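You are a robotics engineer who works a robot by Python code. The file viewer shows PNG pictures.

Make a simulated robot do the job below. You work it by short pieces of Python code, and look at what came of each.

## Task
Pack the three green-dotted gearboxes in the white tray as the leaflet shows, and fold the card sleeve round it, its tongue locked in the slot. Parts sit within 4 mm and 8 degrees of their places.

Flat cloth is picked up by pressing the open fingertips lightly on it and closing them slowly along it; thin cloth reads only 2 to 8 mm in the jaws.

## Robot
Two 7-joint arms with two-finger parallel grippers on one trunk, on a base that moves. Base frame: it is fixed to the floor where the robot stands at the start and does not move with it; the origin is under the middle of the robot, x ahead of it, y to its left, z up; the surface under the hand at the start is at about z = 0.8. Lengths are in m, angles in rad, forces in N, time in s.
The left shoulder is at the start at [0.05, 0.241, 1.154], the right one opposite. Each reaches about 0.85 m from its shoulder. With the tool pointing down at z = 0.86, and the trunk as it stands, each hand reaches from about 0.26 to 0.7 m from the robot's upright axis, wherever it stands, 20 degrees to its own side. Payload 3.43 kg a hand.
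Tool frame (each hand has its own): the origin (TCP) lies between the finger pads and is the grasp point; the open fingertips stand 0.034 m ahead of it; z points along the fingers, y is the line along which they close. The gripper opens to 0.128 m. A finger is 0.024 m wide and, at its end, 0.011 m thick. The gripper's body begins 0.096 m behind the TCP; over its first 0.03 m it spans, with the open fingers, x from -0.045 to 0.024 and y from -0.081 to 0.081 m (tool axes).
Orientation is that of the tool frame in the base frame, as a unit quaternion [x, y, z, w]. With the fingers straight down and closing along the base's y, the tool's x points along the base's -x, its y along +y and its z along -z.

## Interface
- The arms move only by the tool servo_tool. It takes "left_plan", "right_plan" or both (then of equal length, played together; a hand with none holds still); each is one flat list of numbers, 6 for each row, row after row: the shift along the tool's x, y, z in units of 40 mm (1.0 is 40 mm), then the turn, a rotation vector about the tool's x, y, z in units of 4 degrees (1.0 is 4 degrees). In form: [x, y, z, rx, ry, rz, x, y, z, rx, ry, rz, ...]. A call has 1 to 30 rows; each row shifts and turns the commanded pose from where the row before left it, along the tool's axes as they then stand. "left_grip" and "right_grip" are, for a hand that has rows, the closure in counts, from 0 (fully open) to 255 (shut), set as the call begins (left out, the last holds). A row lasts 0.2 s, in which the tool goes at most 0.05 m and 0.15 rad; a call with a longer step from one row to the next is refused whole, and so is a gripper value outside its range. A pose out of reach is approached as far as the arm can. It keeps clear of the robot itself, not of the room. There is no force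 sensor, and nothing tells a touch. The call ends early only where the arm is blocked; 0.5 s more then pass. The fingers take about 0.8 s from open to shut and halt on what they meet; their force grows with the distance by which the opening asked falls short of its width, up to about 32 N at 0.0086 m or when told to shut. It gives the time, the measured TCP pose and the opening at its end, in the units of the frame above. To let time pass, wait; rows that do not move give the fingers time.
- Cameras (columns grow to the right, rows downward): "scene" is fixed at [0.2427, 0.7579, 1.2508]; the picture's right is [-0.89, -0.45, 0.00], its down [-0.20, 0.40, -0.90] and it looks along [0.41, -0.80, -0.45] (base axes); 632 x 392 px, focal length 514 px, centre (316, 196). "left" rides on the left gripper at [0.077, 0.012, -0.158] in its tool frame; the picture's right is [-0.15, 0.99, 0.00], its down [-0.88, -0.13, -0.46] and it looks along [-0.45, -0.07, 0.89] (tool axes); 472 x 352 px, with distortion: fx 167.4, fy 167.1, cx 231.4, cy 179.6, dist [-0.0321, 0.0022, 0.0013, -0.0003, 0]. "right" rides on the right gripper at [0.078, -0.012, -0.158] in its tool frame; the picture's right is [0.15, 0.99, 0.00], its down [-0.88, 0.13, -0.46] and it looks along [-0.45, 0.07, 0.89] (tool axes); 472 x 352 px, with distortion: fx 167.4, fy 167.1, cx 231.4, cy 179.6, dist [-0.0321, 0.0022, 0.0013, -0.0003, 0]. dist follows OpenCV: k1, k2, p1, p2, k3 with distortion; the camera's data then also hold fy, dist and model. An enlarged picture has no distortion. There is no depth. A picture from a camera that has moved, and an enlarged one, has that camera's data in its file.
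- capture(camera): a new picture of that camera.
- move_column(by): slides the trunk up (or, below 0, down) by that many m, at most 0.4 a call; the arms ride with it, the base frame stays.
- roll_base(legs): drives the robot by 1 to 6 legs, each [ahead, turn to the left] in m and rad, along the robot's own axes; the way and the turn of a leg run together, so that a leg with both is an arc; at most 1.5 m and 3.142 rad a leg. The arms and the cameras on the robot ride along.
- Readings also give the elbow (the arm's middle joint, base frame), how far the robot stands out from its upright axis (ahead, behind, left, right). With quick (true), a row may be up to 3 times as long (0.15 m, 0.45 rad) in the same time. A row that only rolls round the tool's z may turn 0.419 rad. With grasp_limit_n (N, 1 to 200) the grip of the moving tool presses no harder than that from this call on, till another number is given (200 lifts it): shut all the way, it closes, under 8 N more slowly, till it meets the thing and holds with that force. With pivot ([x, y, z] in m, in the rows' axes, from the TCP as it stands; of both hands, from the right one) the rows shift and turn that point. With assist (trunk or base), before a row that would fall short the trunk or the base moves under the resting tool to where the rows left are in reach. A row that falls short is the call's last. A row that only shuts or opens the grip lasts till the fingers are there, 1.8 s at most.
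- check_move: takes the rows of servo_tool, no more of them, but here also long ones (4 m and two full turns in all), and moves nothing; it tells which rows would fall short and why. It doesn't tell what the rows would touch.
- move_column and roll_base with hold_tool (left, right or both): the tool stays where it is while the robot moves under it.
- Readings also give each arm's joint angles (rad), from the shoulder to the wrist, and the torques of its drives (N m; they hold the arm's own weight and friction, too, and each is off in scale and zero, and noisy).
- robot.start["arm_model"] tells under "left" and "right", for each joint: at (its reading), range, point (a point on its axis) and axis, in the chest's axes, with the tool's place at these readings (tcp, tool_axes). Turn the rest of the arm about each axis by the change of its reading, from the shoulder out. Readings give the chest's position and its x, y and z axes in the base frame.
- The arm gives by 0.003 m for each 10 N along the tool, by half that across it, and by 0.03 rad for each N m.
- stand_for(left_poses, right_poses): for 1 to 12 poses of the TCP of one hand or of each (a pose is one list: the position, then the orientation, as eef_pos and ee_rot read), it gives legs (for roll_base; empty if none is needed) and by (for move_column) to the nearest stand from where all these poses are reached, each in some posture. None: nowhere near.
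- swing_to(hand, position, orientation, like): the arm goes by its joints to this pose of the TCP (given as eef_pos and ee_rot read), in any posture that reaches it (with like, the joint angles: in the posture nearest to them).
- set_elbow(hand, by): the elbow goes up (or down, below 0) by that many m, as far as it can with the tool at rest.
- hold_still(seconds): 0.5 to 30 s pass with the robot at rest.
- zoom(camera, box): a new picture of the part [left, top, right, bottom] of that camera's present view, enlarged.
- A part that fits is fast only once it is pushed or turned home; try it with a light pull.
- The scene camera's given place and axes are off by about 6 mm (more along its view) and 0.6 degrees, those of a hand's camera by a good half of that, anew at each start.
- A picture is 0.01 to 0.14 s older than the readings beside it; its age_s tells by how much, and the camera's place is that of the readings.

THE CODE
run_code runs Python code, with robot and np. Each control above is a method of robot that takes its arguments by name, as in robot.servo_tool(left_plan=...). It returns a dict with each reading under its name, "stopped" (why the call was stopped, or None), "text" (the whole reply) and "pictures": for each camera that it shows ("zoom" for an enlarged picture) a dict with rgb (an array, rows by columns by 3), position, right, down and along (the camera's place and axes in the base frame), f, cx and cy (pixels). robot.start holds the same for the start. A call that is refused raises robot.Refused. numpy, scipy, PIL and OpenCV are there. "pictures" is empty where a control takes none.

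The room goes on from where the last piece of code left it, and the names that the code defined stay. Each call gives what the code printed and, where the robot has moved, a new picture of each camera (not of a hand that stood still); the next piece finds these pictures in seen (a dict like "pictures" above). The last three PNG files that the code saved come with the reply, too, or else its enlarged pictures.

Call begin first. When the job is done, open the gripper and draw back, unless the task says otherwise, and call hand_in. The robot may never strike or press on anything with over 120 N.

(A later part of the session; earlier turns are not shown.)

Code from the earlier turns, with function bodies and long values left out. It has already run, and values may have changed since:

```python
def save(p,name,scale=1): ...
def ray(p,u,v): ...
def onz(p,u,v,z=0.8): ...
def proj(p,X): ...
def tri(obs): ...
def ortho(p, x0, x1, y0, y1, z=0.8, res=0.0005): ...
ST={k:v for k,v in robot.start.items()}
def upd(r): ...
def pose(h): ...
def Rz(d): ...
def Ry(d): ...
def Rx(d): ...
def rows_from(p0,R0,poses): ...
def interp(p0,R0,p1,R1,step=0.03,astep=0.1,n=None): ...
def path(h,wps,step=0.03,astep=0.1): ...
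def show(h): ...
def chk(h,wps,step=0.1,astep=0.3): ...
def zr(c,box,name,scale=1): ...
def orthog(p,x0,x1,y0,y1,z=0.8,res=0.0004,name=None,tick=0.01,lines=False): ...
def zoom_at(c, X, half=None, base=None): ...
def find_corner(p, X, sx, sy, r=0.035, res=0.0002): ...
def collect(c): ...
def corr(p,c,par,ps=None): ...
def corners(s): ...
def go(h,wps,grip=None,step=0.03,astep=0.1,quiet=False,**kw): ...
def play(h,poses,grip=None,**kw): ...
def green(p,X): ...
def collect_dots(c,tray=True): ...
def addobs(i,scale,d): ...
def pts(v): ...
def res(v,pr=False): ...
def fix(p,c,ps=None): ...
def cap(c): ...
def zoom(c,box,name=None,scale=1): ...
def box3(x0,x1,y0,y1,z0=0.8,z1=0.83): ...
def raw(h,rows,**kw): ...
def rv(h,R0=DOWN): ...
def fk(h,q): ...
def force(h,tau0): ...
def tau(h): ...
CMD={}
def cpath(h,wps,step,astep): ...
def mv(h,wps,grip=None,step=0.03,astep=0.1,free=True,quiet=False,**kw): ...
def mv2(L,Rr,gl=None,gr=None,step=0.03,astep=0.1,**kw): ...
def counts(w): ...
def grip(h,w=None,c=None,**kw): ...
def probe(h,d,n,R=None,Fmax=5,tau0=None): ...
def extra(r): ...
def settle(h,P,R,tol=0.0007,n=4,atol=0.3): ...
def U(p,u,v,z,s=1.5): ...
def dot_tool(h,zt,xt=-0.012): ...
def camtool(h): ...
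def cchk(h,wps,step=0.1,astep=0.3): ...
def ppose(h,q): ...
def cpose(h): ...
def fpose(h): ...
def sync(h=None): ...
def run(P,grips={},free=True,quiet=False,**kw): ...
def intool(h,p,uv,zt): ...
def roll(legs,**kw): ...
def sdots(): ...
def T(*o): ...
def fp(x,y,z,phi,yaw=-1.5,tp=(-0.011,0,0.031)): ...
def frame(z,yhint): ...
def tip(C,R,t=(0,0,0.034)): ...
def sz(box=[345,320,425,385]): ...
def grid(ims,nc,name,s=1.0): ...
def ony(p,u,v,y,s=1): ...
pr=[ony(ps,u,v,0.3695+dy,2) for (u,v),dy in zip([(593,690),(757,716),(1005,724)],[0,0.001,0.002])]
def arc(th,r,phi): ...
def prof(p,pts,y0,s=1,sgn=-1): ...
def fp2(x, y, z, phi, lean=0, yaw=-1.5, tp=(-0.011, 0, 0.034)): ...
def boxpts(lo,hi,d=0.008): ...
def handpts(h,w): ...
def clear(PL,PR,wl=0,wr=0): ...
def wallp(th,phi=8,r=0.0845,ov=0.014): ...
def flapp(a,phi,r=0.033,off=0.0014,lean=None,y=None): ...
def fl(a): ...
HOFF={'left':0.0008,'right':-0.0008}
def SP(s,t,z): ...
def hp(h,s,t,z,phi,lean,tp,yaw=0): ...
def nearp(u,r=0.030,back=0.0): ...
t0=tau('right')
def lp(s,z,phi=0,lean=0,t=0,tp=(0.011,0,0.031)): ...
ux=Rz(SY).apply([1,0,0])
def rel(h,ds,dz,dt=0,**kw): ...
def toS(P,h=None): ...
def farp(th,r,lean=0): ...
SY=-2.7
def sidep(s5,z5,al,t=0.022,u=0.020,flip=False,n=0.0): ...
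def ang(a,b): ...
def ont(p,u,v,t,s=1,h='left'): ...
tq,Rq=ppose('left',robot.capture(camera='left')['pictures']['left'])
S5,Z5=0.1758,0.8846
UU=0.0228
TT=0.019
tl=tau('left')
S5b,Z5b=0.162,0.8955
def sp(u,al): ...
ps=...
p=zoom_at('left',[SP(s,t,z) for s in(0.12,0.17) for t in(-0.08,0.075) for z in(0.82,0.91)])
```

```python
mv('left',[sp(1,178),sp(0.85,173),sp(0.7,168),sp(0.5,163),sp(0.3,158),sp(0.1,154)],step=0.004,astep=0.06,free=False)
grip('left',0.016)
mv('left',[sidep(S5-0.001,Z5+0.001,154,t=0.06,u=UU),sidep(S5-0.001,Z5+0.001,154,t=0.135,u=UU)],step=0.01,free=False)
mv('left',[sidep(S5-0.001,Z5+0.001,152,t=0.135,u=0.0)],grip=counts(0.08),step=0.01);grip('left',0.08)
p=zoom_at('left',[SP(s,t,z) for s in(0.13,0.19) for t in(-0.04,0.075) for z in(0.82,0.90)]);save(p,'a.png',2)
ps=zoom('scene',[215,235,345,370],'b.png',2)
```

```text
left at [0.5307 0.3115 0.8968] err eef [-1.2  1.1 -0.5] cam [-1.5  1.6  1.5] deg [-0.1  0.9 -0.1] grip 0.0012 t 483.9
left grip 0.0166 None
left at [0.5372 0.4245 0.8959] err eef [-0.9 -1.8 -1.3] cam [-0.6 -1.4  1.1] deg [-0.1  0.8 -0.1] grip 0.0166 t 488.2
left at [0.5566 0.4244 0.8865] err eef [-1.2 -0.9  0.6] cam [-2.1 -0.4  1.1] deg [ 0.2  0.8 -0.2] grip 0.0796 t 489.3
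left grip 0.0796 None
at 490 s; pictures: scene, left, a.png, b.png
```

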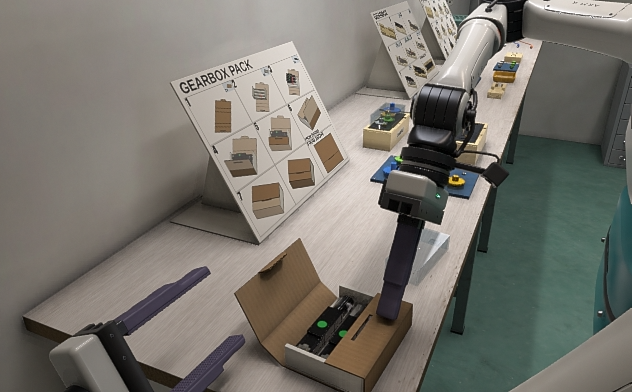

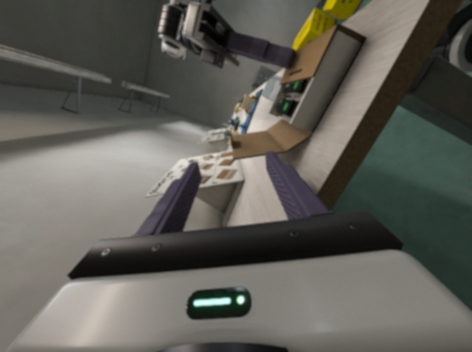

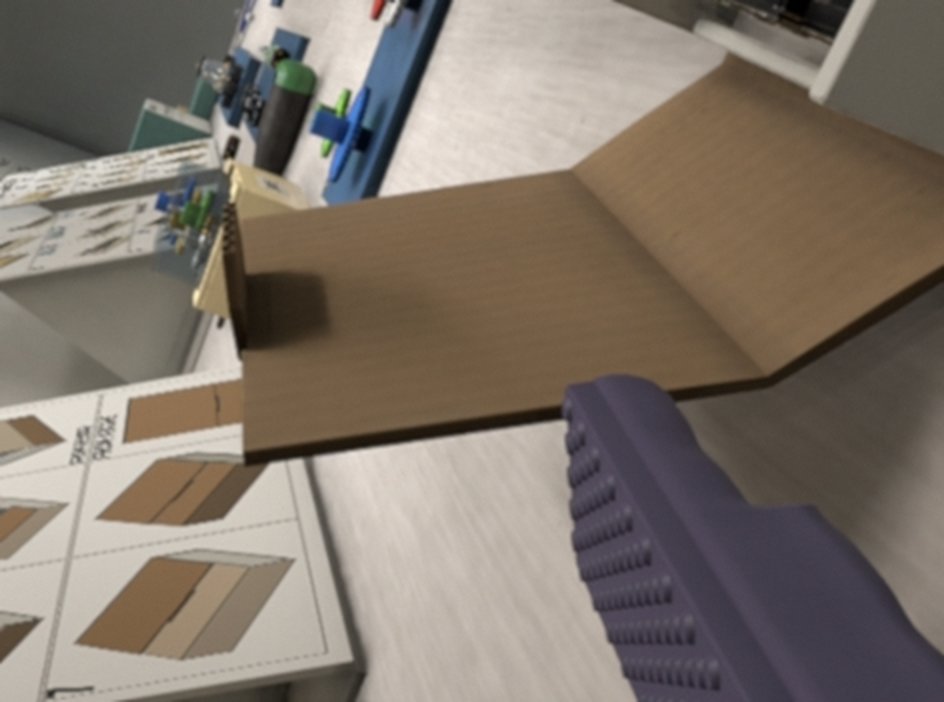

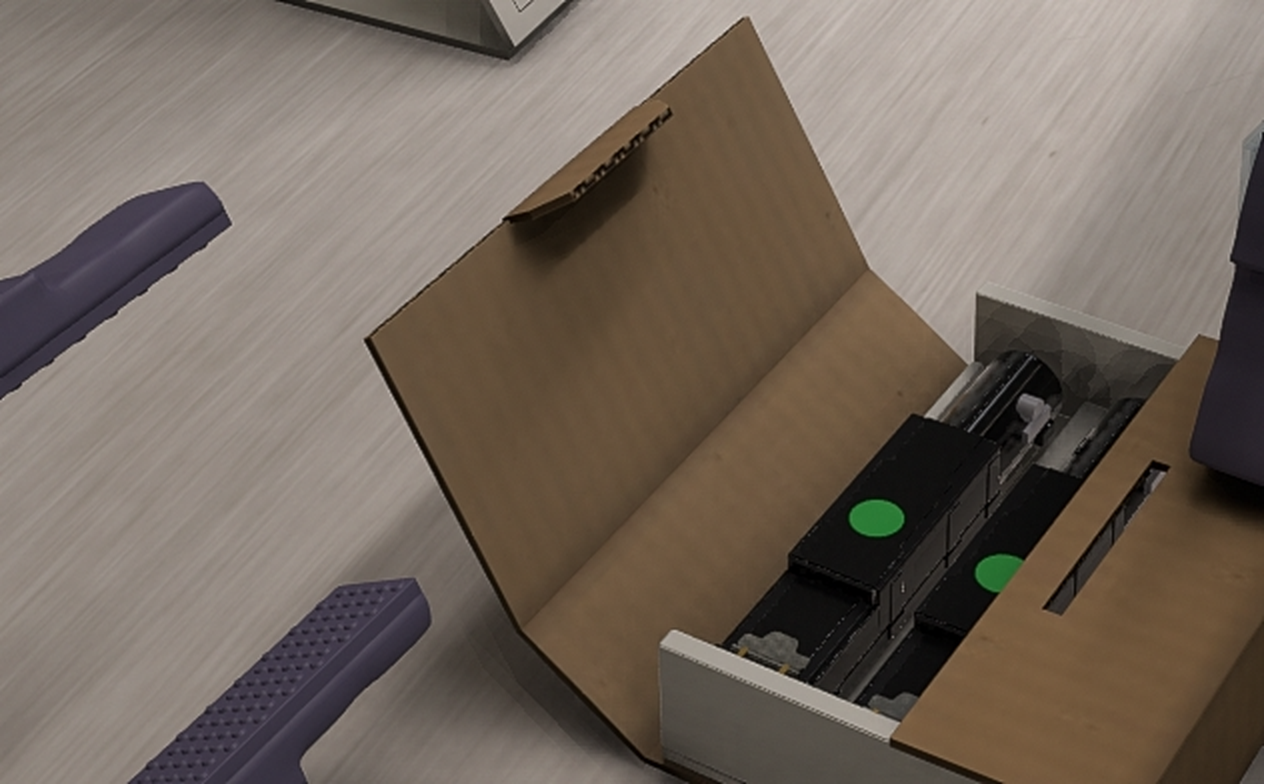

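```python
A={n:ont(ps,*a,2) for n,a in dict(c3=(646,762,0.0715),c4=(521,633,0.0715),corner=(367,341,0.0715),base=(507,219,0.022),tipL=(573,191,0.016),tipR=(670,112,-0.0235)).items()}
Bq={n:ont(p,*a,2) for n,a in dict(c4=(768,379,0.0715),corner=(245,458,0.0715),base=(241,357,0.022),tipL=(229,250,0.016),tipR=(231,203,-0.0235)).items()}
for D in(A,Bq):
    print(D);print(ang(D['c4'],D['corner']),ang(D['corner'],D['tipL']),ang(D['base'],D['tipL']),ang(D['base'],D['tipR']))
for a in[(1043,609),(1060,614),(1153,461),(1170,466),(891,741),(1200,335)]:print(toS(U(ps,*a,0.8365,2),'left'))
print(toS(U(ps,660,646,0.8327,2),'left'),toS(U(ps,646,762,0.8013,2),'left'),force('right',t0))
```

```text
{'c3': array([0.1079, 0.0715, 0.7989]), 'c4': array([0.1387, 0.0715, 0.8203]), 'corner': array([0.1742, 0.0715, 0.8831]), 'base': array([0.1738, 0.022 , 0.884 ]), 'tipL': array([0.1599, 0.016 , 0.8926]), 'tipR': array([ 0.16  , -0.0235,  0.891 ])}
60.53585767078298 146.5121403824003 148.38425412581668 153.2472887447094
{'c4': array([0.1401, 0.0715, 0.8215]), 'corner': array([0.1753, 0.0715, 0.8847]), 'base': array([0.1755, 0.022 , 0.8851]), 'tipL': array([0.1608, 0.016 , 0.8926]), 'tipR': array([ 0.1609, -0.0235,  0.8924])}
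60.87471794833551 151.36633874451778 152.98177597775287 153.55019885531857
[0.0384 0.0266 0.8365]
[0.0347 0.0262 0.8365]
[ 0.0381 -0.0279  0.8365]
[ 0.0342 -0.0282  0.8365]
[0.0477 0.0748 0.8365]
[ 0.0474 -0.0751  0.8365]
[0.1035 0.0715 0.8327] [0.1065 0.0735 0.8013] [1.076  0.9725 8.4848]
at 490 s; pictures: none, as the robot has not moved
```

```python
C3=np.array([0.110,0.8013]);LL=30;TC=0.008
def farq(w,g,r=0.052,lean=LL,yaw=8,phi=0,t=TC):
    w=np.radians(w);g=np.radians(g)
    c4=C3+0.0372*np.array([np.cos(w),np.sin(w)]);n=np.array([np.sin(g),-np.cos(g)])
    q=c4+r*np.array([np.cos(g),np.sin(g)])+0.0014*n
    if g<np.pi/2: q[0]=c4[0]+0.0725*np.cos(g)+0.0014
    return hp('left',q[0],t,q[1],phi,lean,(0.011,0.008,0.034),yaw)
PATH=[(37,61),(42,68),(47,75),(52,82),(58,90),(66,99),(74,108),(81,117),(87,126),(89,135),(89,143),(89,150),(89,156),(89,162),(89,168),(90,180)]
st=farq(37,61);st=(st[0]+0.012*ux,st[1])
W=[sidep(0.2,0.95,160,t=0.17,u=0),(st[0]+[0.01,0.04,0.07],st[1]),st]
for yaw in(0,8):
    cchk('left',W+[farq(*a,yaw=yaw) for a in PATH],step=0.2,astep=0.5)
    PR=fpose('right');print([clear(farq(*a,yaw=yaw),PR) for a in PATH])
```

```text
every row is in reach
[0.102, 0.094, 0.085, 0.076, 0.066, 0.057, 0.049, 0.043, 0.038, 0.036, 0.033, 0.03, 0.028, 0.025, 0.023, 0.018]
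every row is in reach
[0.104, 0.105, 0.096, 0.087, 0.076, 0.066, 0.056, 0.048, 0.041, 0.036, 0.032, 0.03, 0.027, 0.025, 0.022, 0.017]
at 490 s; pictures: scene
```

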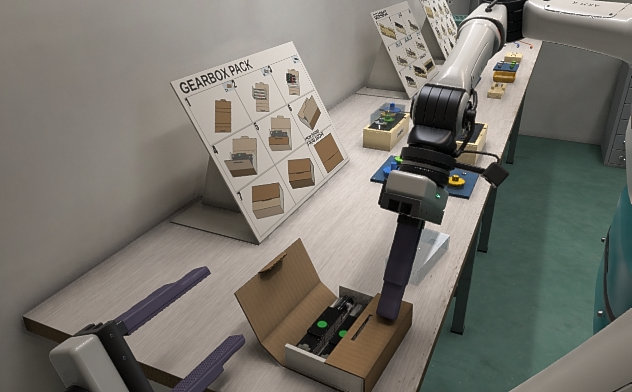

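```python
def fq(w,g,**k): return farq(w,g,**{'yaw':0,**k})
st=fq(37,61);st=(st[0]+0.012*ux,st[1])
mv('left',[sidep(0.2,0.96,160,t=0.17,u=0),(st[0]+[0.015,0.04,0.08],st[1])],grip=255,step=0.025)
mv('left',[(st[0]+[0.003,0.0,0.02],st[1]),st],step=0.012)
tl=tau('left');ims=[];B=[215,215,425,380]
for seq in(PATH[:5],PATH[5:8],PATH[8:10]):
    mv('left',[fq(*a) for a in seq],step=0.003,free=False,quiet=True);print(seq[-1],np.round(force('left',tl),1),np.round((pose('left')[0]-CMD['left'][0])*1000,1),np.round(force('right',t0),1));ims.append(sz(B))
grid([p['rgb'] for p in ims],2,'a.png',1.2)
```

```text
left at [0.5933 0.345  0.9824] err eef [-0.  -3.2  0.6] cam [ 1.6 -1.4  0.4] deg [-0.   0.6  0.1] grip 0.0 t 493.1
left at [0.5775 0.3075 0.9005] err eef [-0.7  0.8 -2. ] cam [ 0.7  0.3 -1.2] deg [ 0.1  0.2 -0. ] grip 0.0 t 495.3
(58, 90) [ 1.  -0.2  0.3] [-0.6  1.5 -1.2] [0.6 1.1 8.4]
(81, 117) [ 0.6 -1.1  2. ] [-1.  -0.5  0.5] [0.6 1.5 8.2]
(89, 135) [-0.5 -0.6  3.1] [-0.2  0.6  1. ] [0.4 0.9 8.8]
at 505 s; pictures: scene, left, a.png
```

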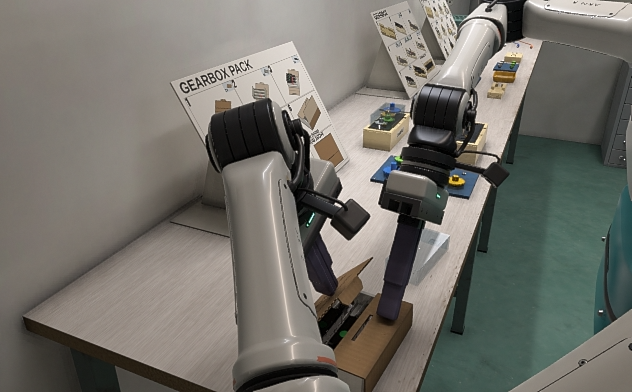

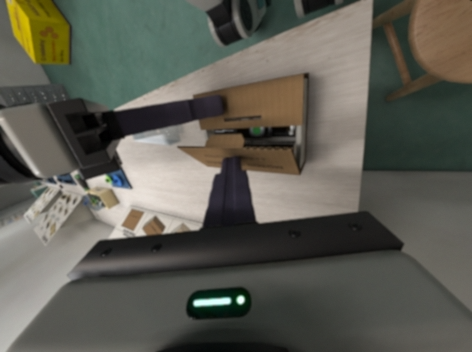

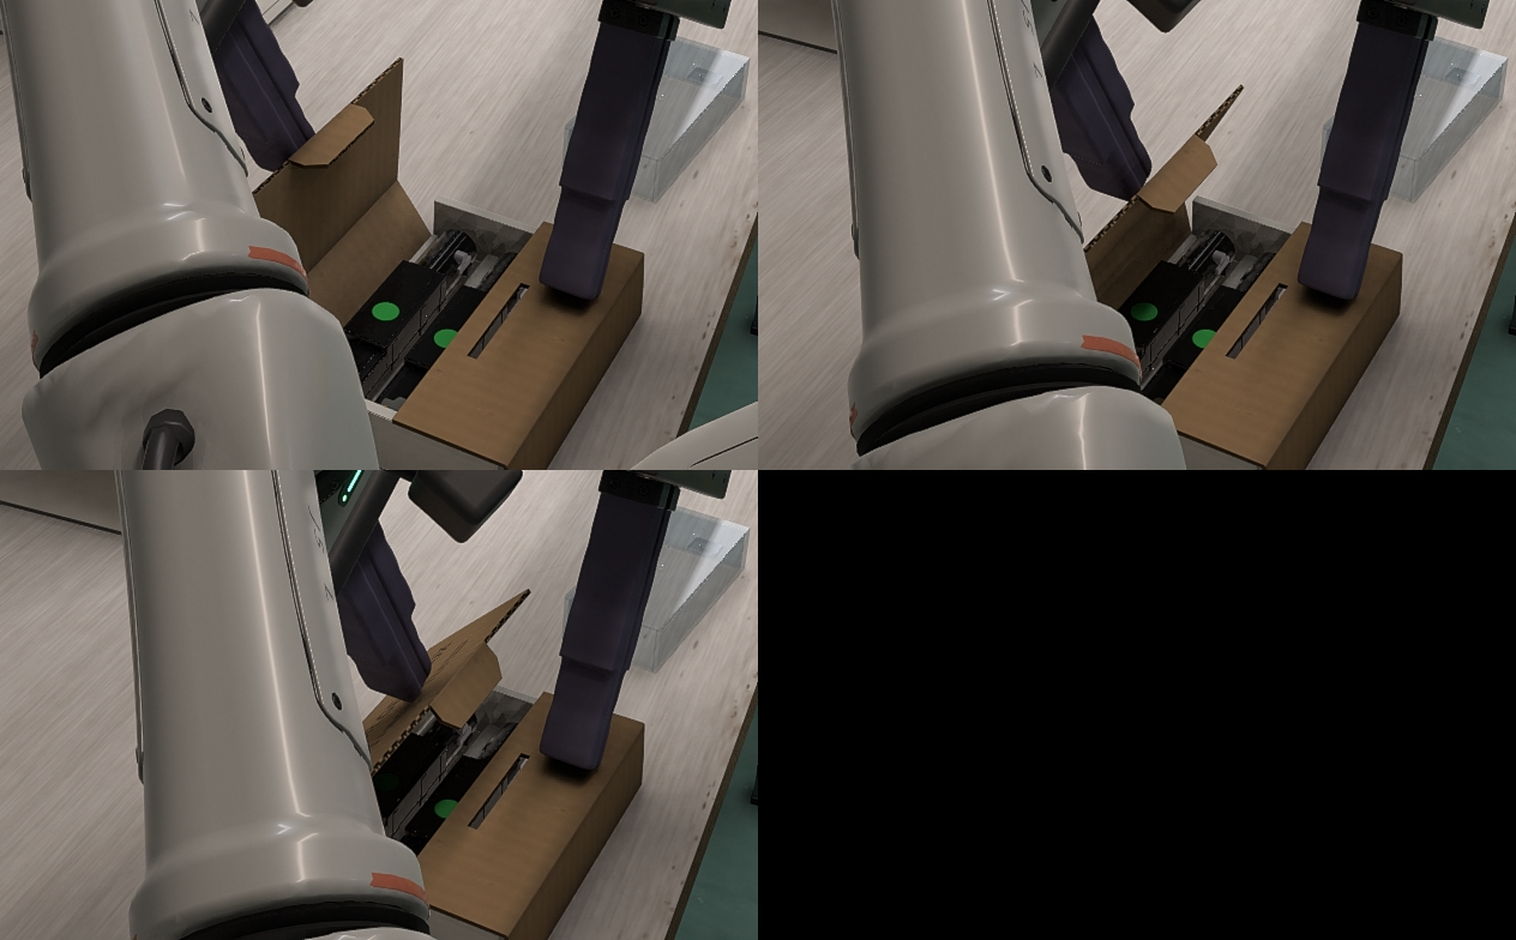

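```python
mv('left',[fq(89,g) for g in(141,147,152,156,160)],step=0.003,free=False);print(np.round(force('left',tl),1))
def look(tag=''):
    global ps,p,pr
    ps=zoom('scene',[312,290,417,355],'a.png',2)
    Bx=[SP(s,t,z) for s in(0.02,0.06) for t in(-0.04,0.04) for z in(0.835,0.86)]
    p=zoom_at('left',Bx);save(p,'b.png',2)
    pr=zoom_at('right',Bx);save(pr,'c.png',2)
look()
```

```text
left at [0.4506 0.3142 0.8912] err eef [-0.9  1.5 -0.2] cam [-0.9  1.1  0.3] deg [0.2 0.3 0. ] grip 0.0 t 507.5
[-2.4  1.6  5.4]
at 508 s; pictures: scene, left, a.png, b.png, c.png
```

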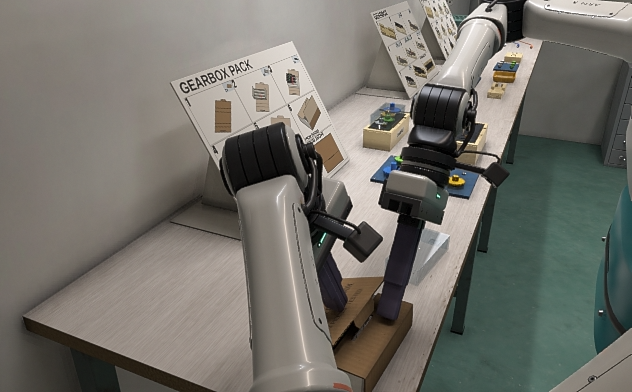

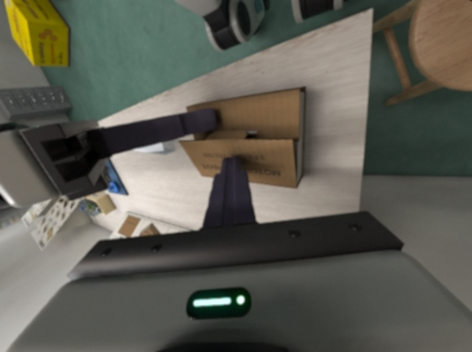

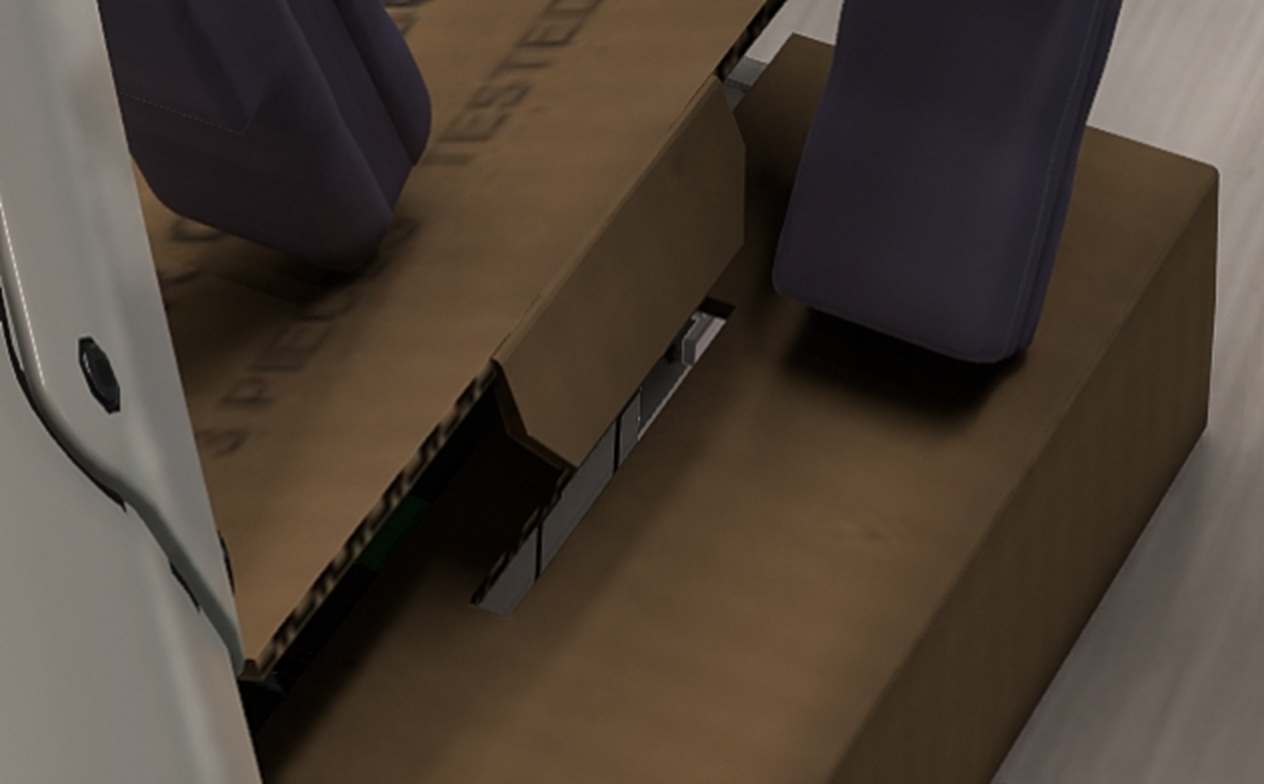

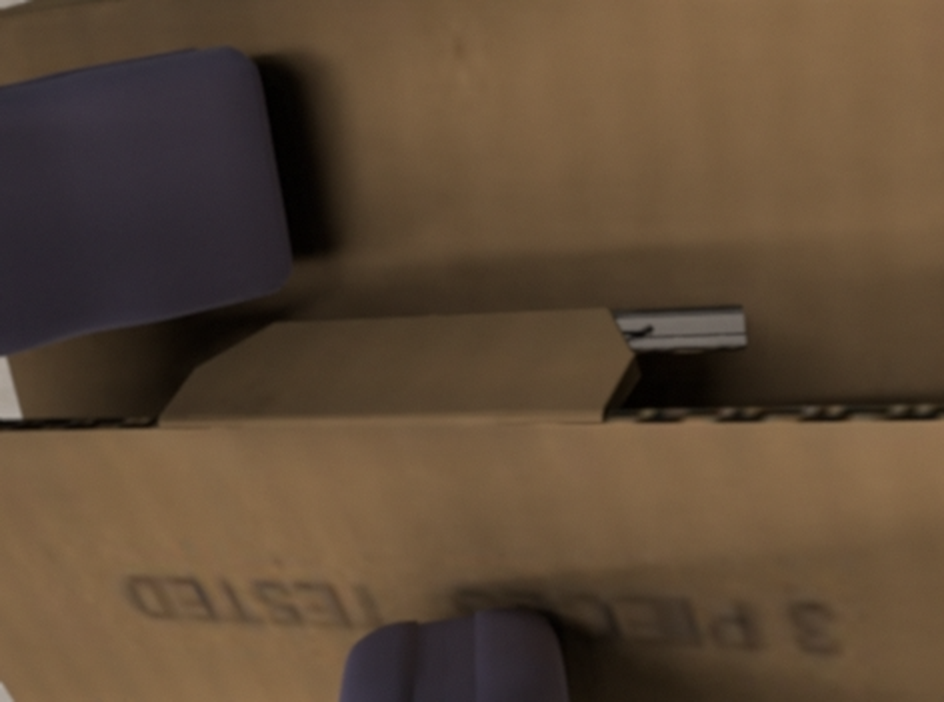

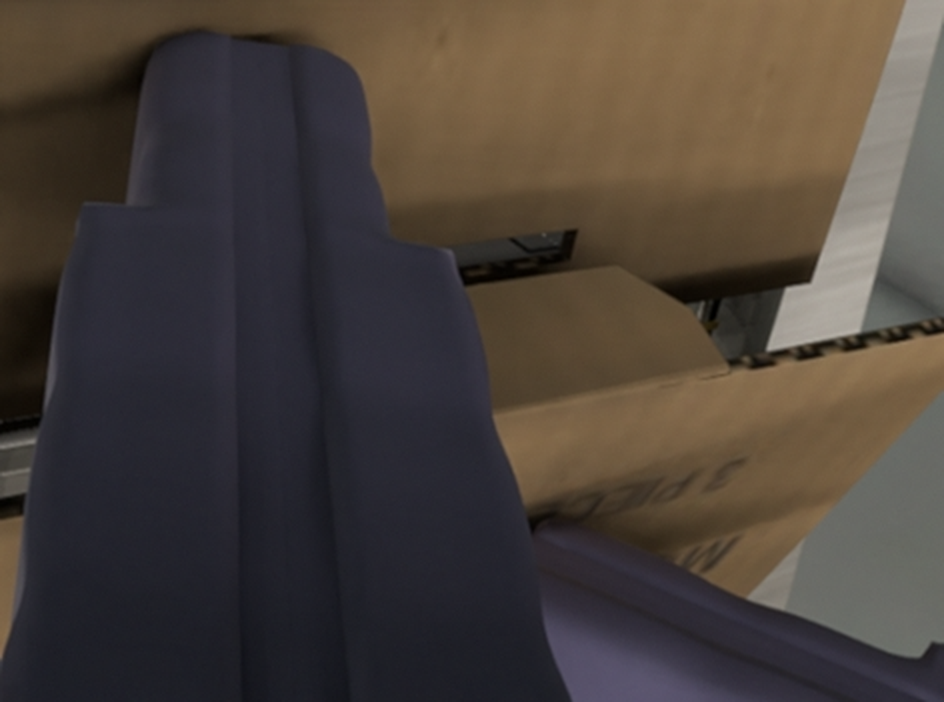

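```python
import inspect
print(HOFF)
look()
X=T((ps,577,467,2),(p,607,307,2),(pr,618,266,2));print(X)
```

```text
{'left': 0.0008, 'right': -0.0008}
(array([0.4105, 0.3147, 0.8499]), [0.0011898976933856506, 0.0011576772008321766, 7.914992053150525e-05])
at 508 s; pictures: a.png, b.png, c.png
```

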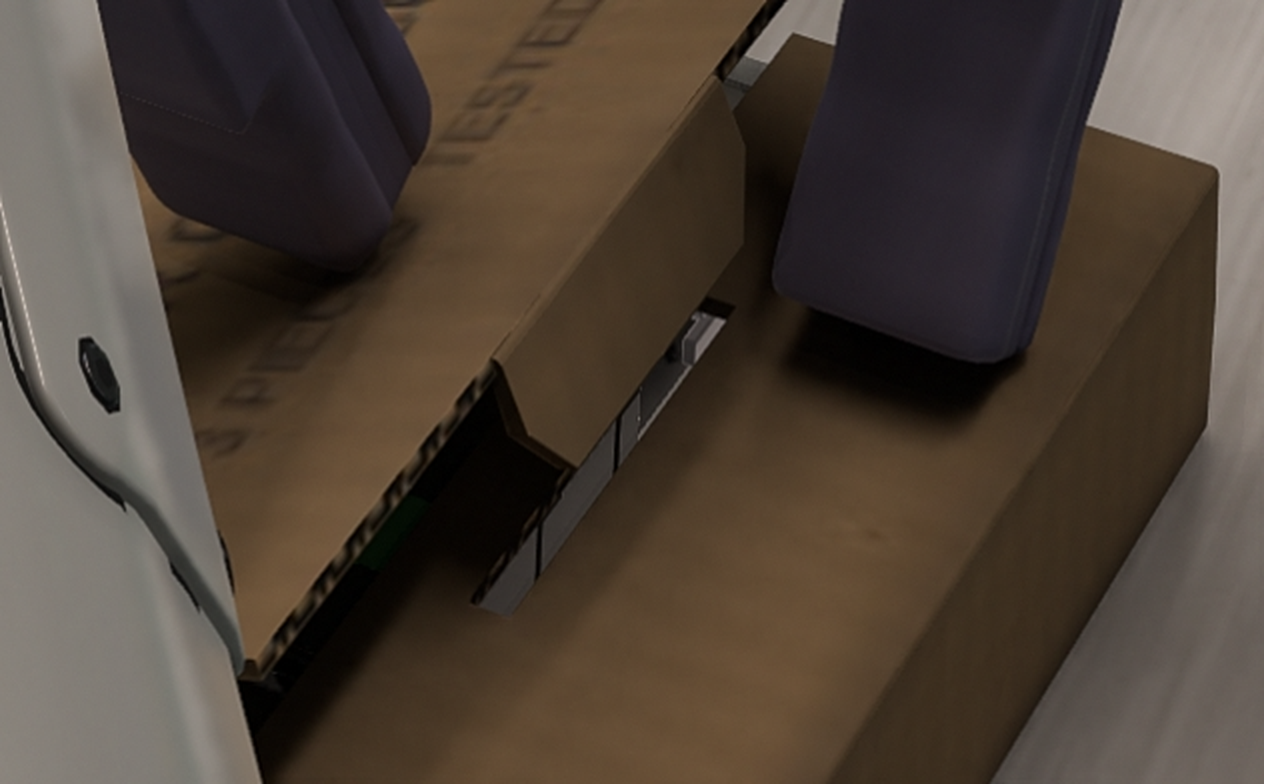

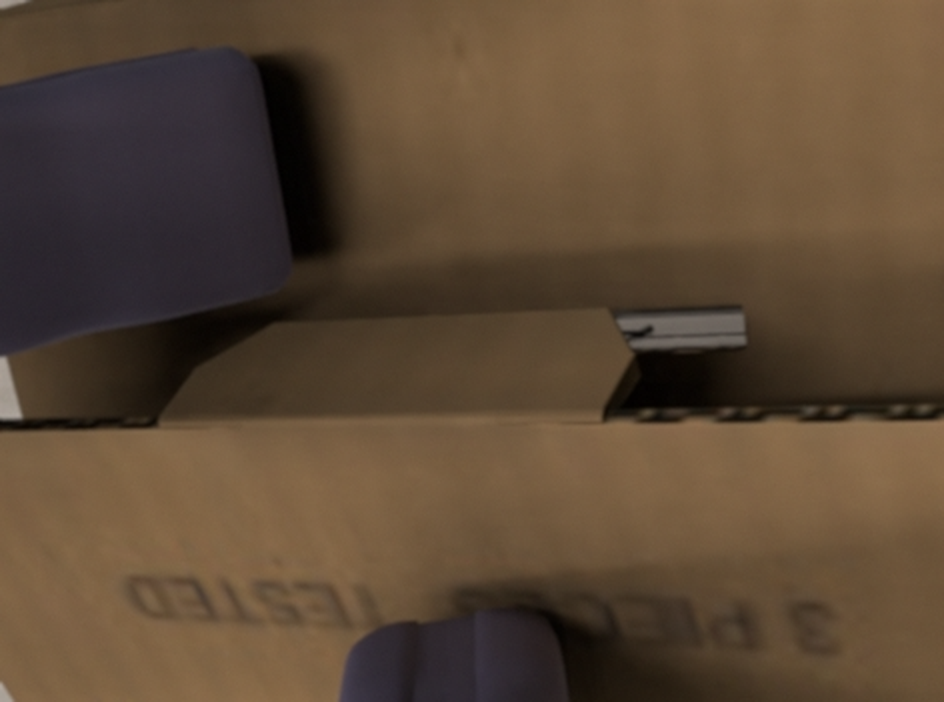

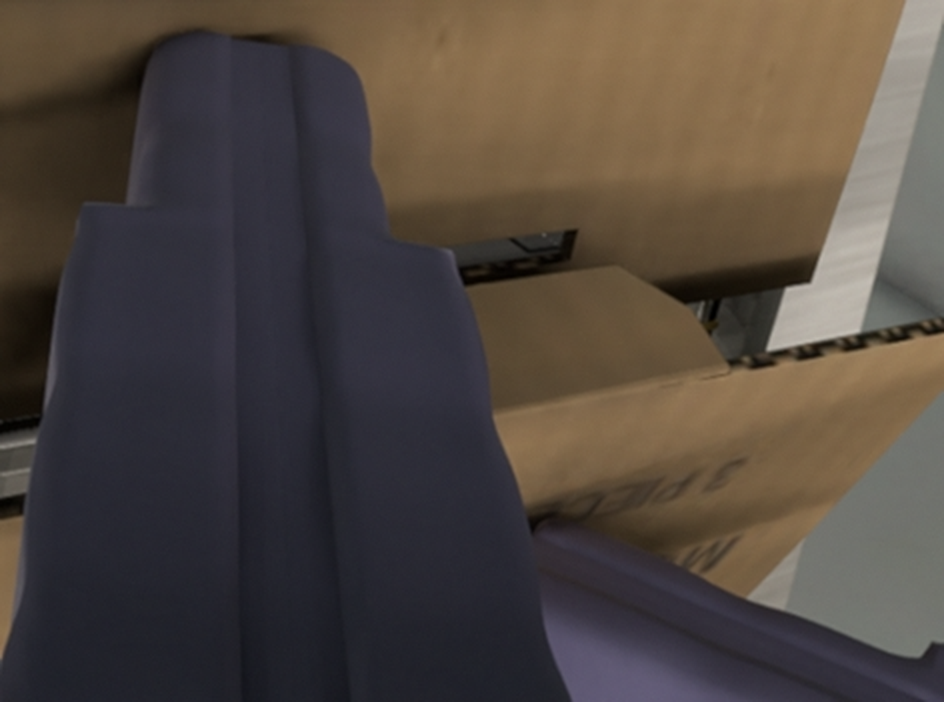

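```python
def TT(n,*o):
    X,e=T(*o);print(n,np.round(toS(X)*1000,1),np.round(np.array(e)*1000,1));return X
TT('tipL',(ps,577,467,2),(p,607,307,2),(pr,618,266,2))
TT('slotLnear',(ps,512,614,2),(p,742,305,2),(pr,578,229,2))
TT('slotLfar',(ps,470,603,2),(p,747,347,2),(pr,570,261,2))
TT('tipL sl',(ps,577,467,2),(p,607,307,2))
TT('tipR sl',(ps,744,245,2),(p,277,322,2))
TT('slotLnear sl',(ps,512,614,2),(p,742,305,2))
TT('slotLfar sl',(ps,470,603,2),(p,747,347,2))
TT('rootL',(ps,497,362,2),(p,603,421,2),(pr,729,372,2))
TT('rootR',(ps,717,77,2),(p,158,427,2))
TT('barbL',(ps,526,434,2),(p,633,356,2))
TT('barbR',(ps,745,147,2),(p,197,366,2))
for u,v in[(512,614),(470,603),(735,305),(708,297)]:
    print(np.round(toS(U(ps,u,v,0.8365,2))*1000,1))
```

```text
tipL [ 33.   17.8 849.9] [1.2 1.2 0.1]
slotLnear [ 36.3  25.2 835. ] [1.4 1.4 0. ]
slotLfar [ 40.8  25.3 834.8] [1.3 1.2 0.2]
tipL sl [ 33.3  17.2 849. ] [1.2 1.2]
tipR sl [ 33.6 -24.6 847.1] [1.2 1.2]
slotLnear sl [ 36.3  25.2 835.2] [1.4 1.4]
slotLfar sl [ 40.8  25.3 834.7] [1.3 1.3]
rootL [ 39.8  23.9 864.8] [1.5 1.5 0.1]
rootR [ 41.6 -33.7 859.7] [1.3 1.3]
barbL [ 36.3  23.2 856.4] [1.2 1.2]
barbR [ 36.5 -30.8 854.5] [1.1 1.1]
[ 34.4  26.1 836.5]
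[ 38.7  26.7 836.5]
[ 34.4 -28.3 836.5]
[ 37.4 -28.1 836.5]
at 508 s; pictures: none, as the robot has not moved
```

```python
rel('left',0.004,0,0.0015)
rel('left',0.0,-0.004)
print(np.round(force('left',tl),1),np.round(force('right',t0),1))
look()
```

```text
[-2.9  1.8  6.4] [0.8 1.  8.5]
at 509 s; pictures: scene, left, a.png, b.png, c.png
```

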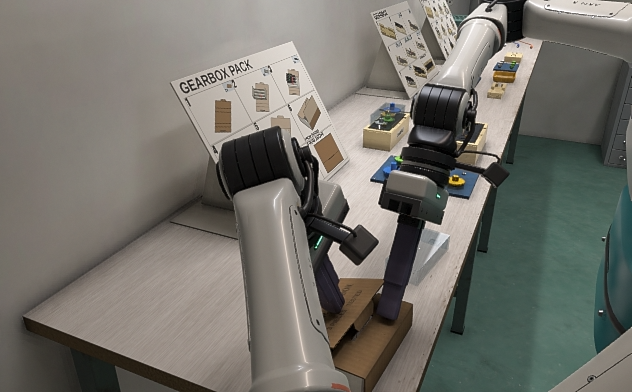

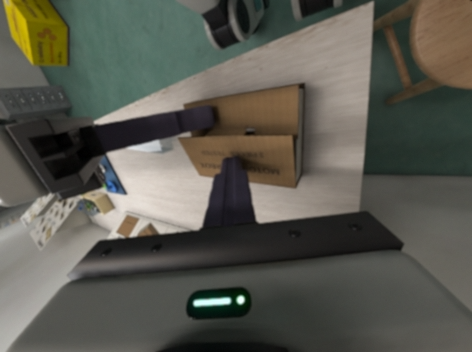

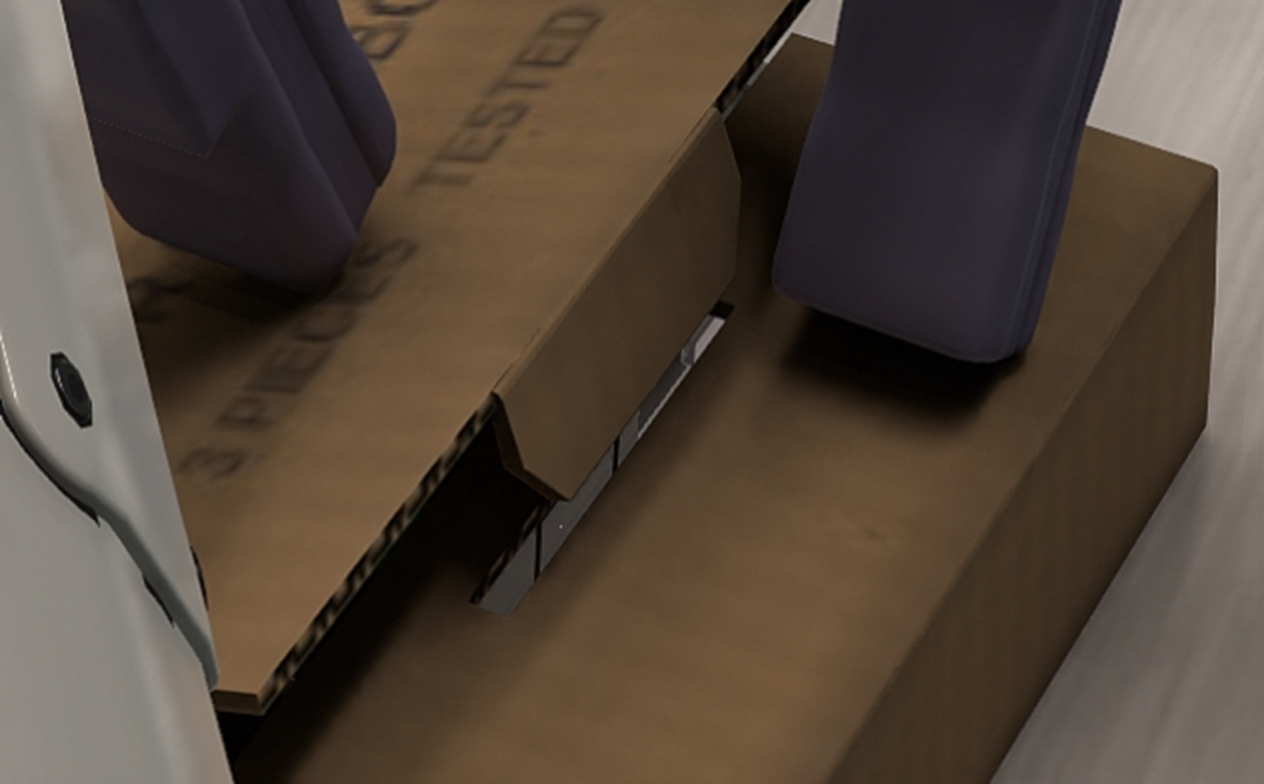

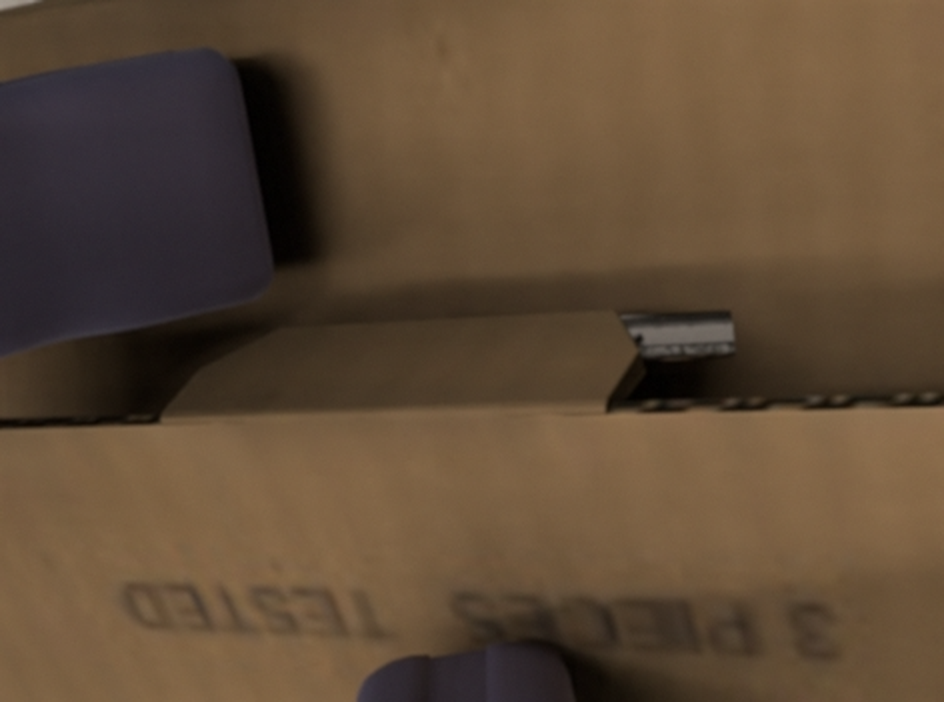

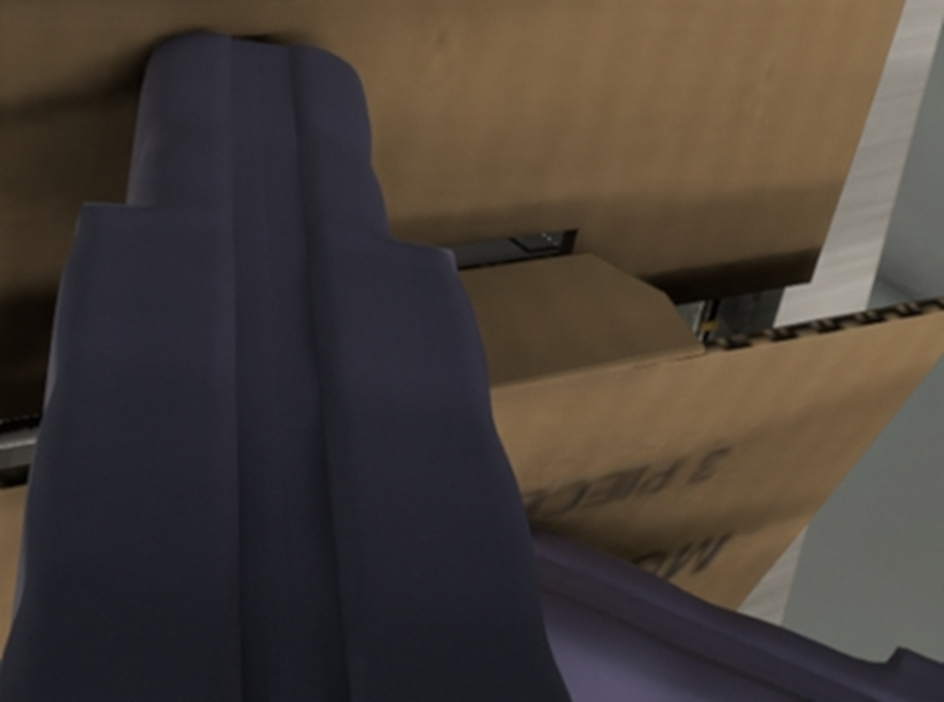

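```python
TT('tipL',(ps,569,500,2),(p,614,310,2),(pr,587,253,2))
TT('tipR',(ps,735,276,2),(p,283,327,2))
TT('slotLnear',(ps,512,614,2),(p,733,310,2),(pr,578,229,2))
TT('slotLfar',(ps,470,603,2),(p,736,353,2))
TT('rootL',(ps,497,394,2),(p,607,411,2),(pr,705,351,2))
TT('rootR',(ps,714,110,2),(p,160,420,2))
print(toS(pose('left')[0],'left'))
```

```text
tipL [ 34.   17.1 845.2] [1.2 1.3 0.3]
tipR [ 35.4 -28.  839.9] [0.9 0.9]
slotLnear [ 36.4  24.8 835.2] [1.4 1.4 0.2]
slotLfar [ 41.5  23.3 832.7] [1.2 1.2]
rootL [ 39.6  23.4 860.9] [1.4 1.6 0.3]
rootR [ 42.5 -37.4 852.7] [0.7 0.7]
[0.0763 0.0193 0.8874]
at 509 s; pictures: none, as the robot has not moved
```

```python
for ds,dz in [(0,0.001),(0,0.001),(-0.0015,0.0005),(-0.0015,0)]:
    rel('right',ds,dz)
    print(np.round(force('right',t0),1),np.round(toS(pose('right')[0],'right')*1000,1))
look()
```

```text
[0.9 1.2 8.2] [ 18.1 -46.4 869.8]
[2.2 3.8 4.2] [ 18.1 -46.4 870. ]
[2.5 2.4 3.1] [ 18.  -46.3 870.3]
[ 1.9 -2.5  7.6] [ 16.5 -47.2 870.1]
at 511 s; pictures: scene, a.png, b.png, c.png
```

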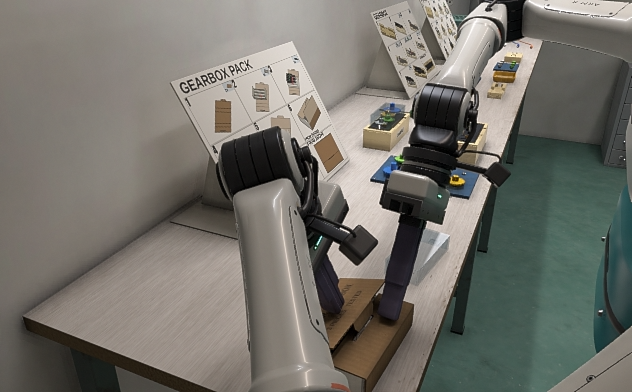

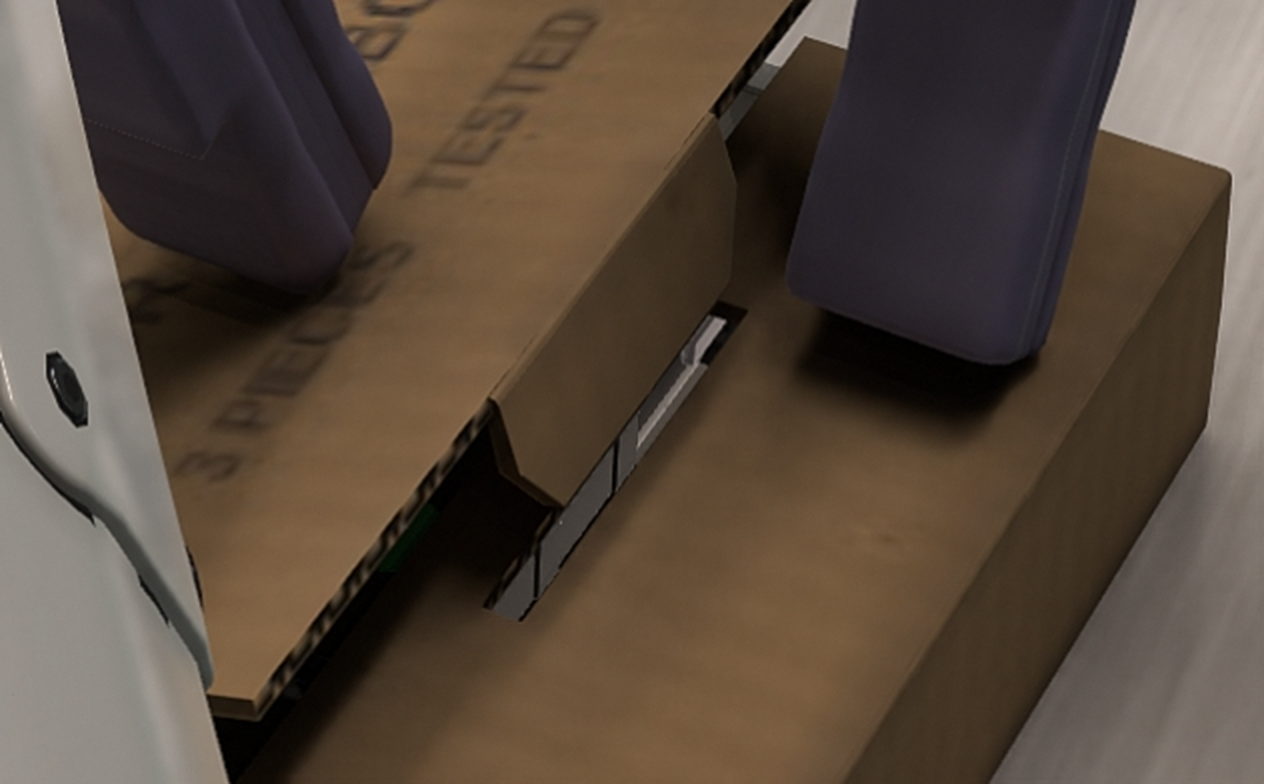

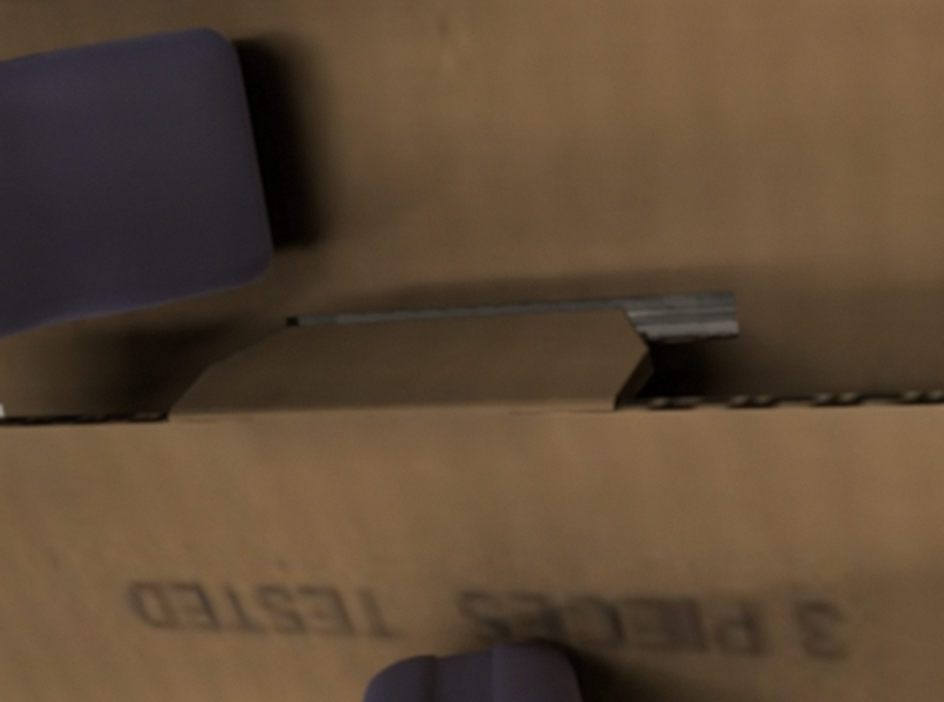

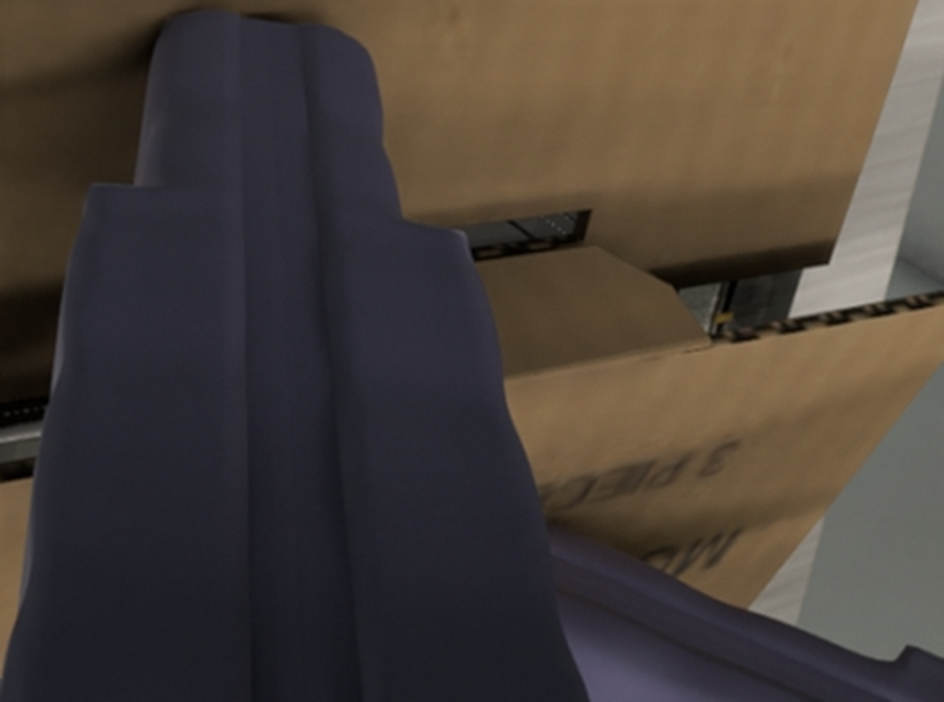

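```python
TT('tipL',(ps,563,507,2),(p,623,309,2),(pr,594,246,2))
TT('slotLnear',(ps,523,621,2),(p,735,291,2),(pr,592,209,2))
TT('slotLfar',(ps,483,607,2),(p,739,335,2),(pr,584,241,2))
TT('rootL',(ps,494,399,2),(p,614,407,2),(pr,710,343,2))
rel('left',0.0003,-0.0035)
print(np.round(force('left',tl),1),np.round(force('right',t0),1))
look()
```

```text
tipL [ 33.9  17.9 845. ] [1.  1.7 0.7]
slotLnear [ 34.5  25.5 835.8] [1.  1.7 0.7]
slotLfar [ 38.8  25.5 835.7] [1.1 1.6 0.6]
rootL [ 39.4  24.  860.8] [1.1 1.9 0.8]
[-2.7  1.6  6. ] [ 1.9 -1.3  6.3]
at 512 s; pictures: scene, left, a.png, b.png, c.png
```

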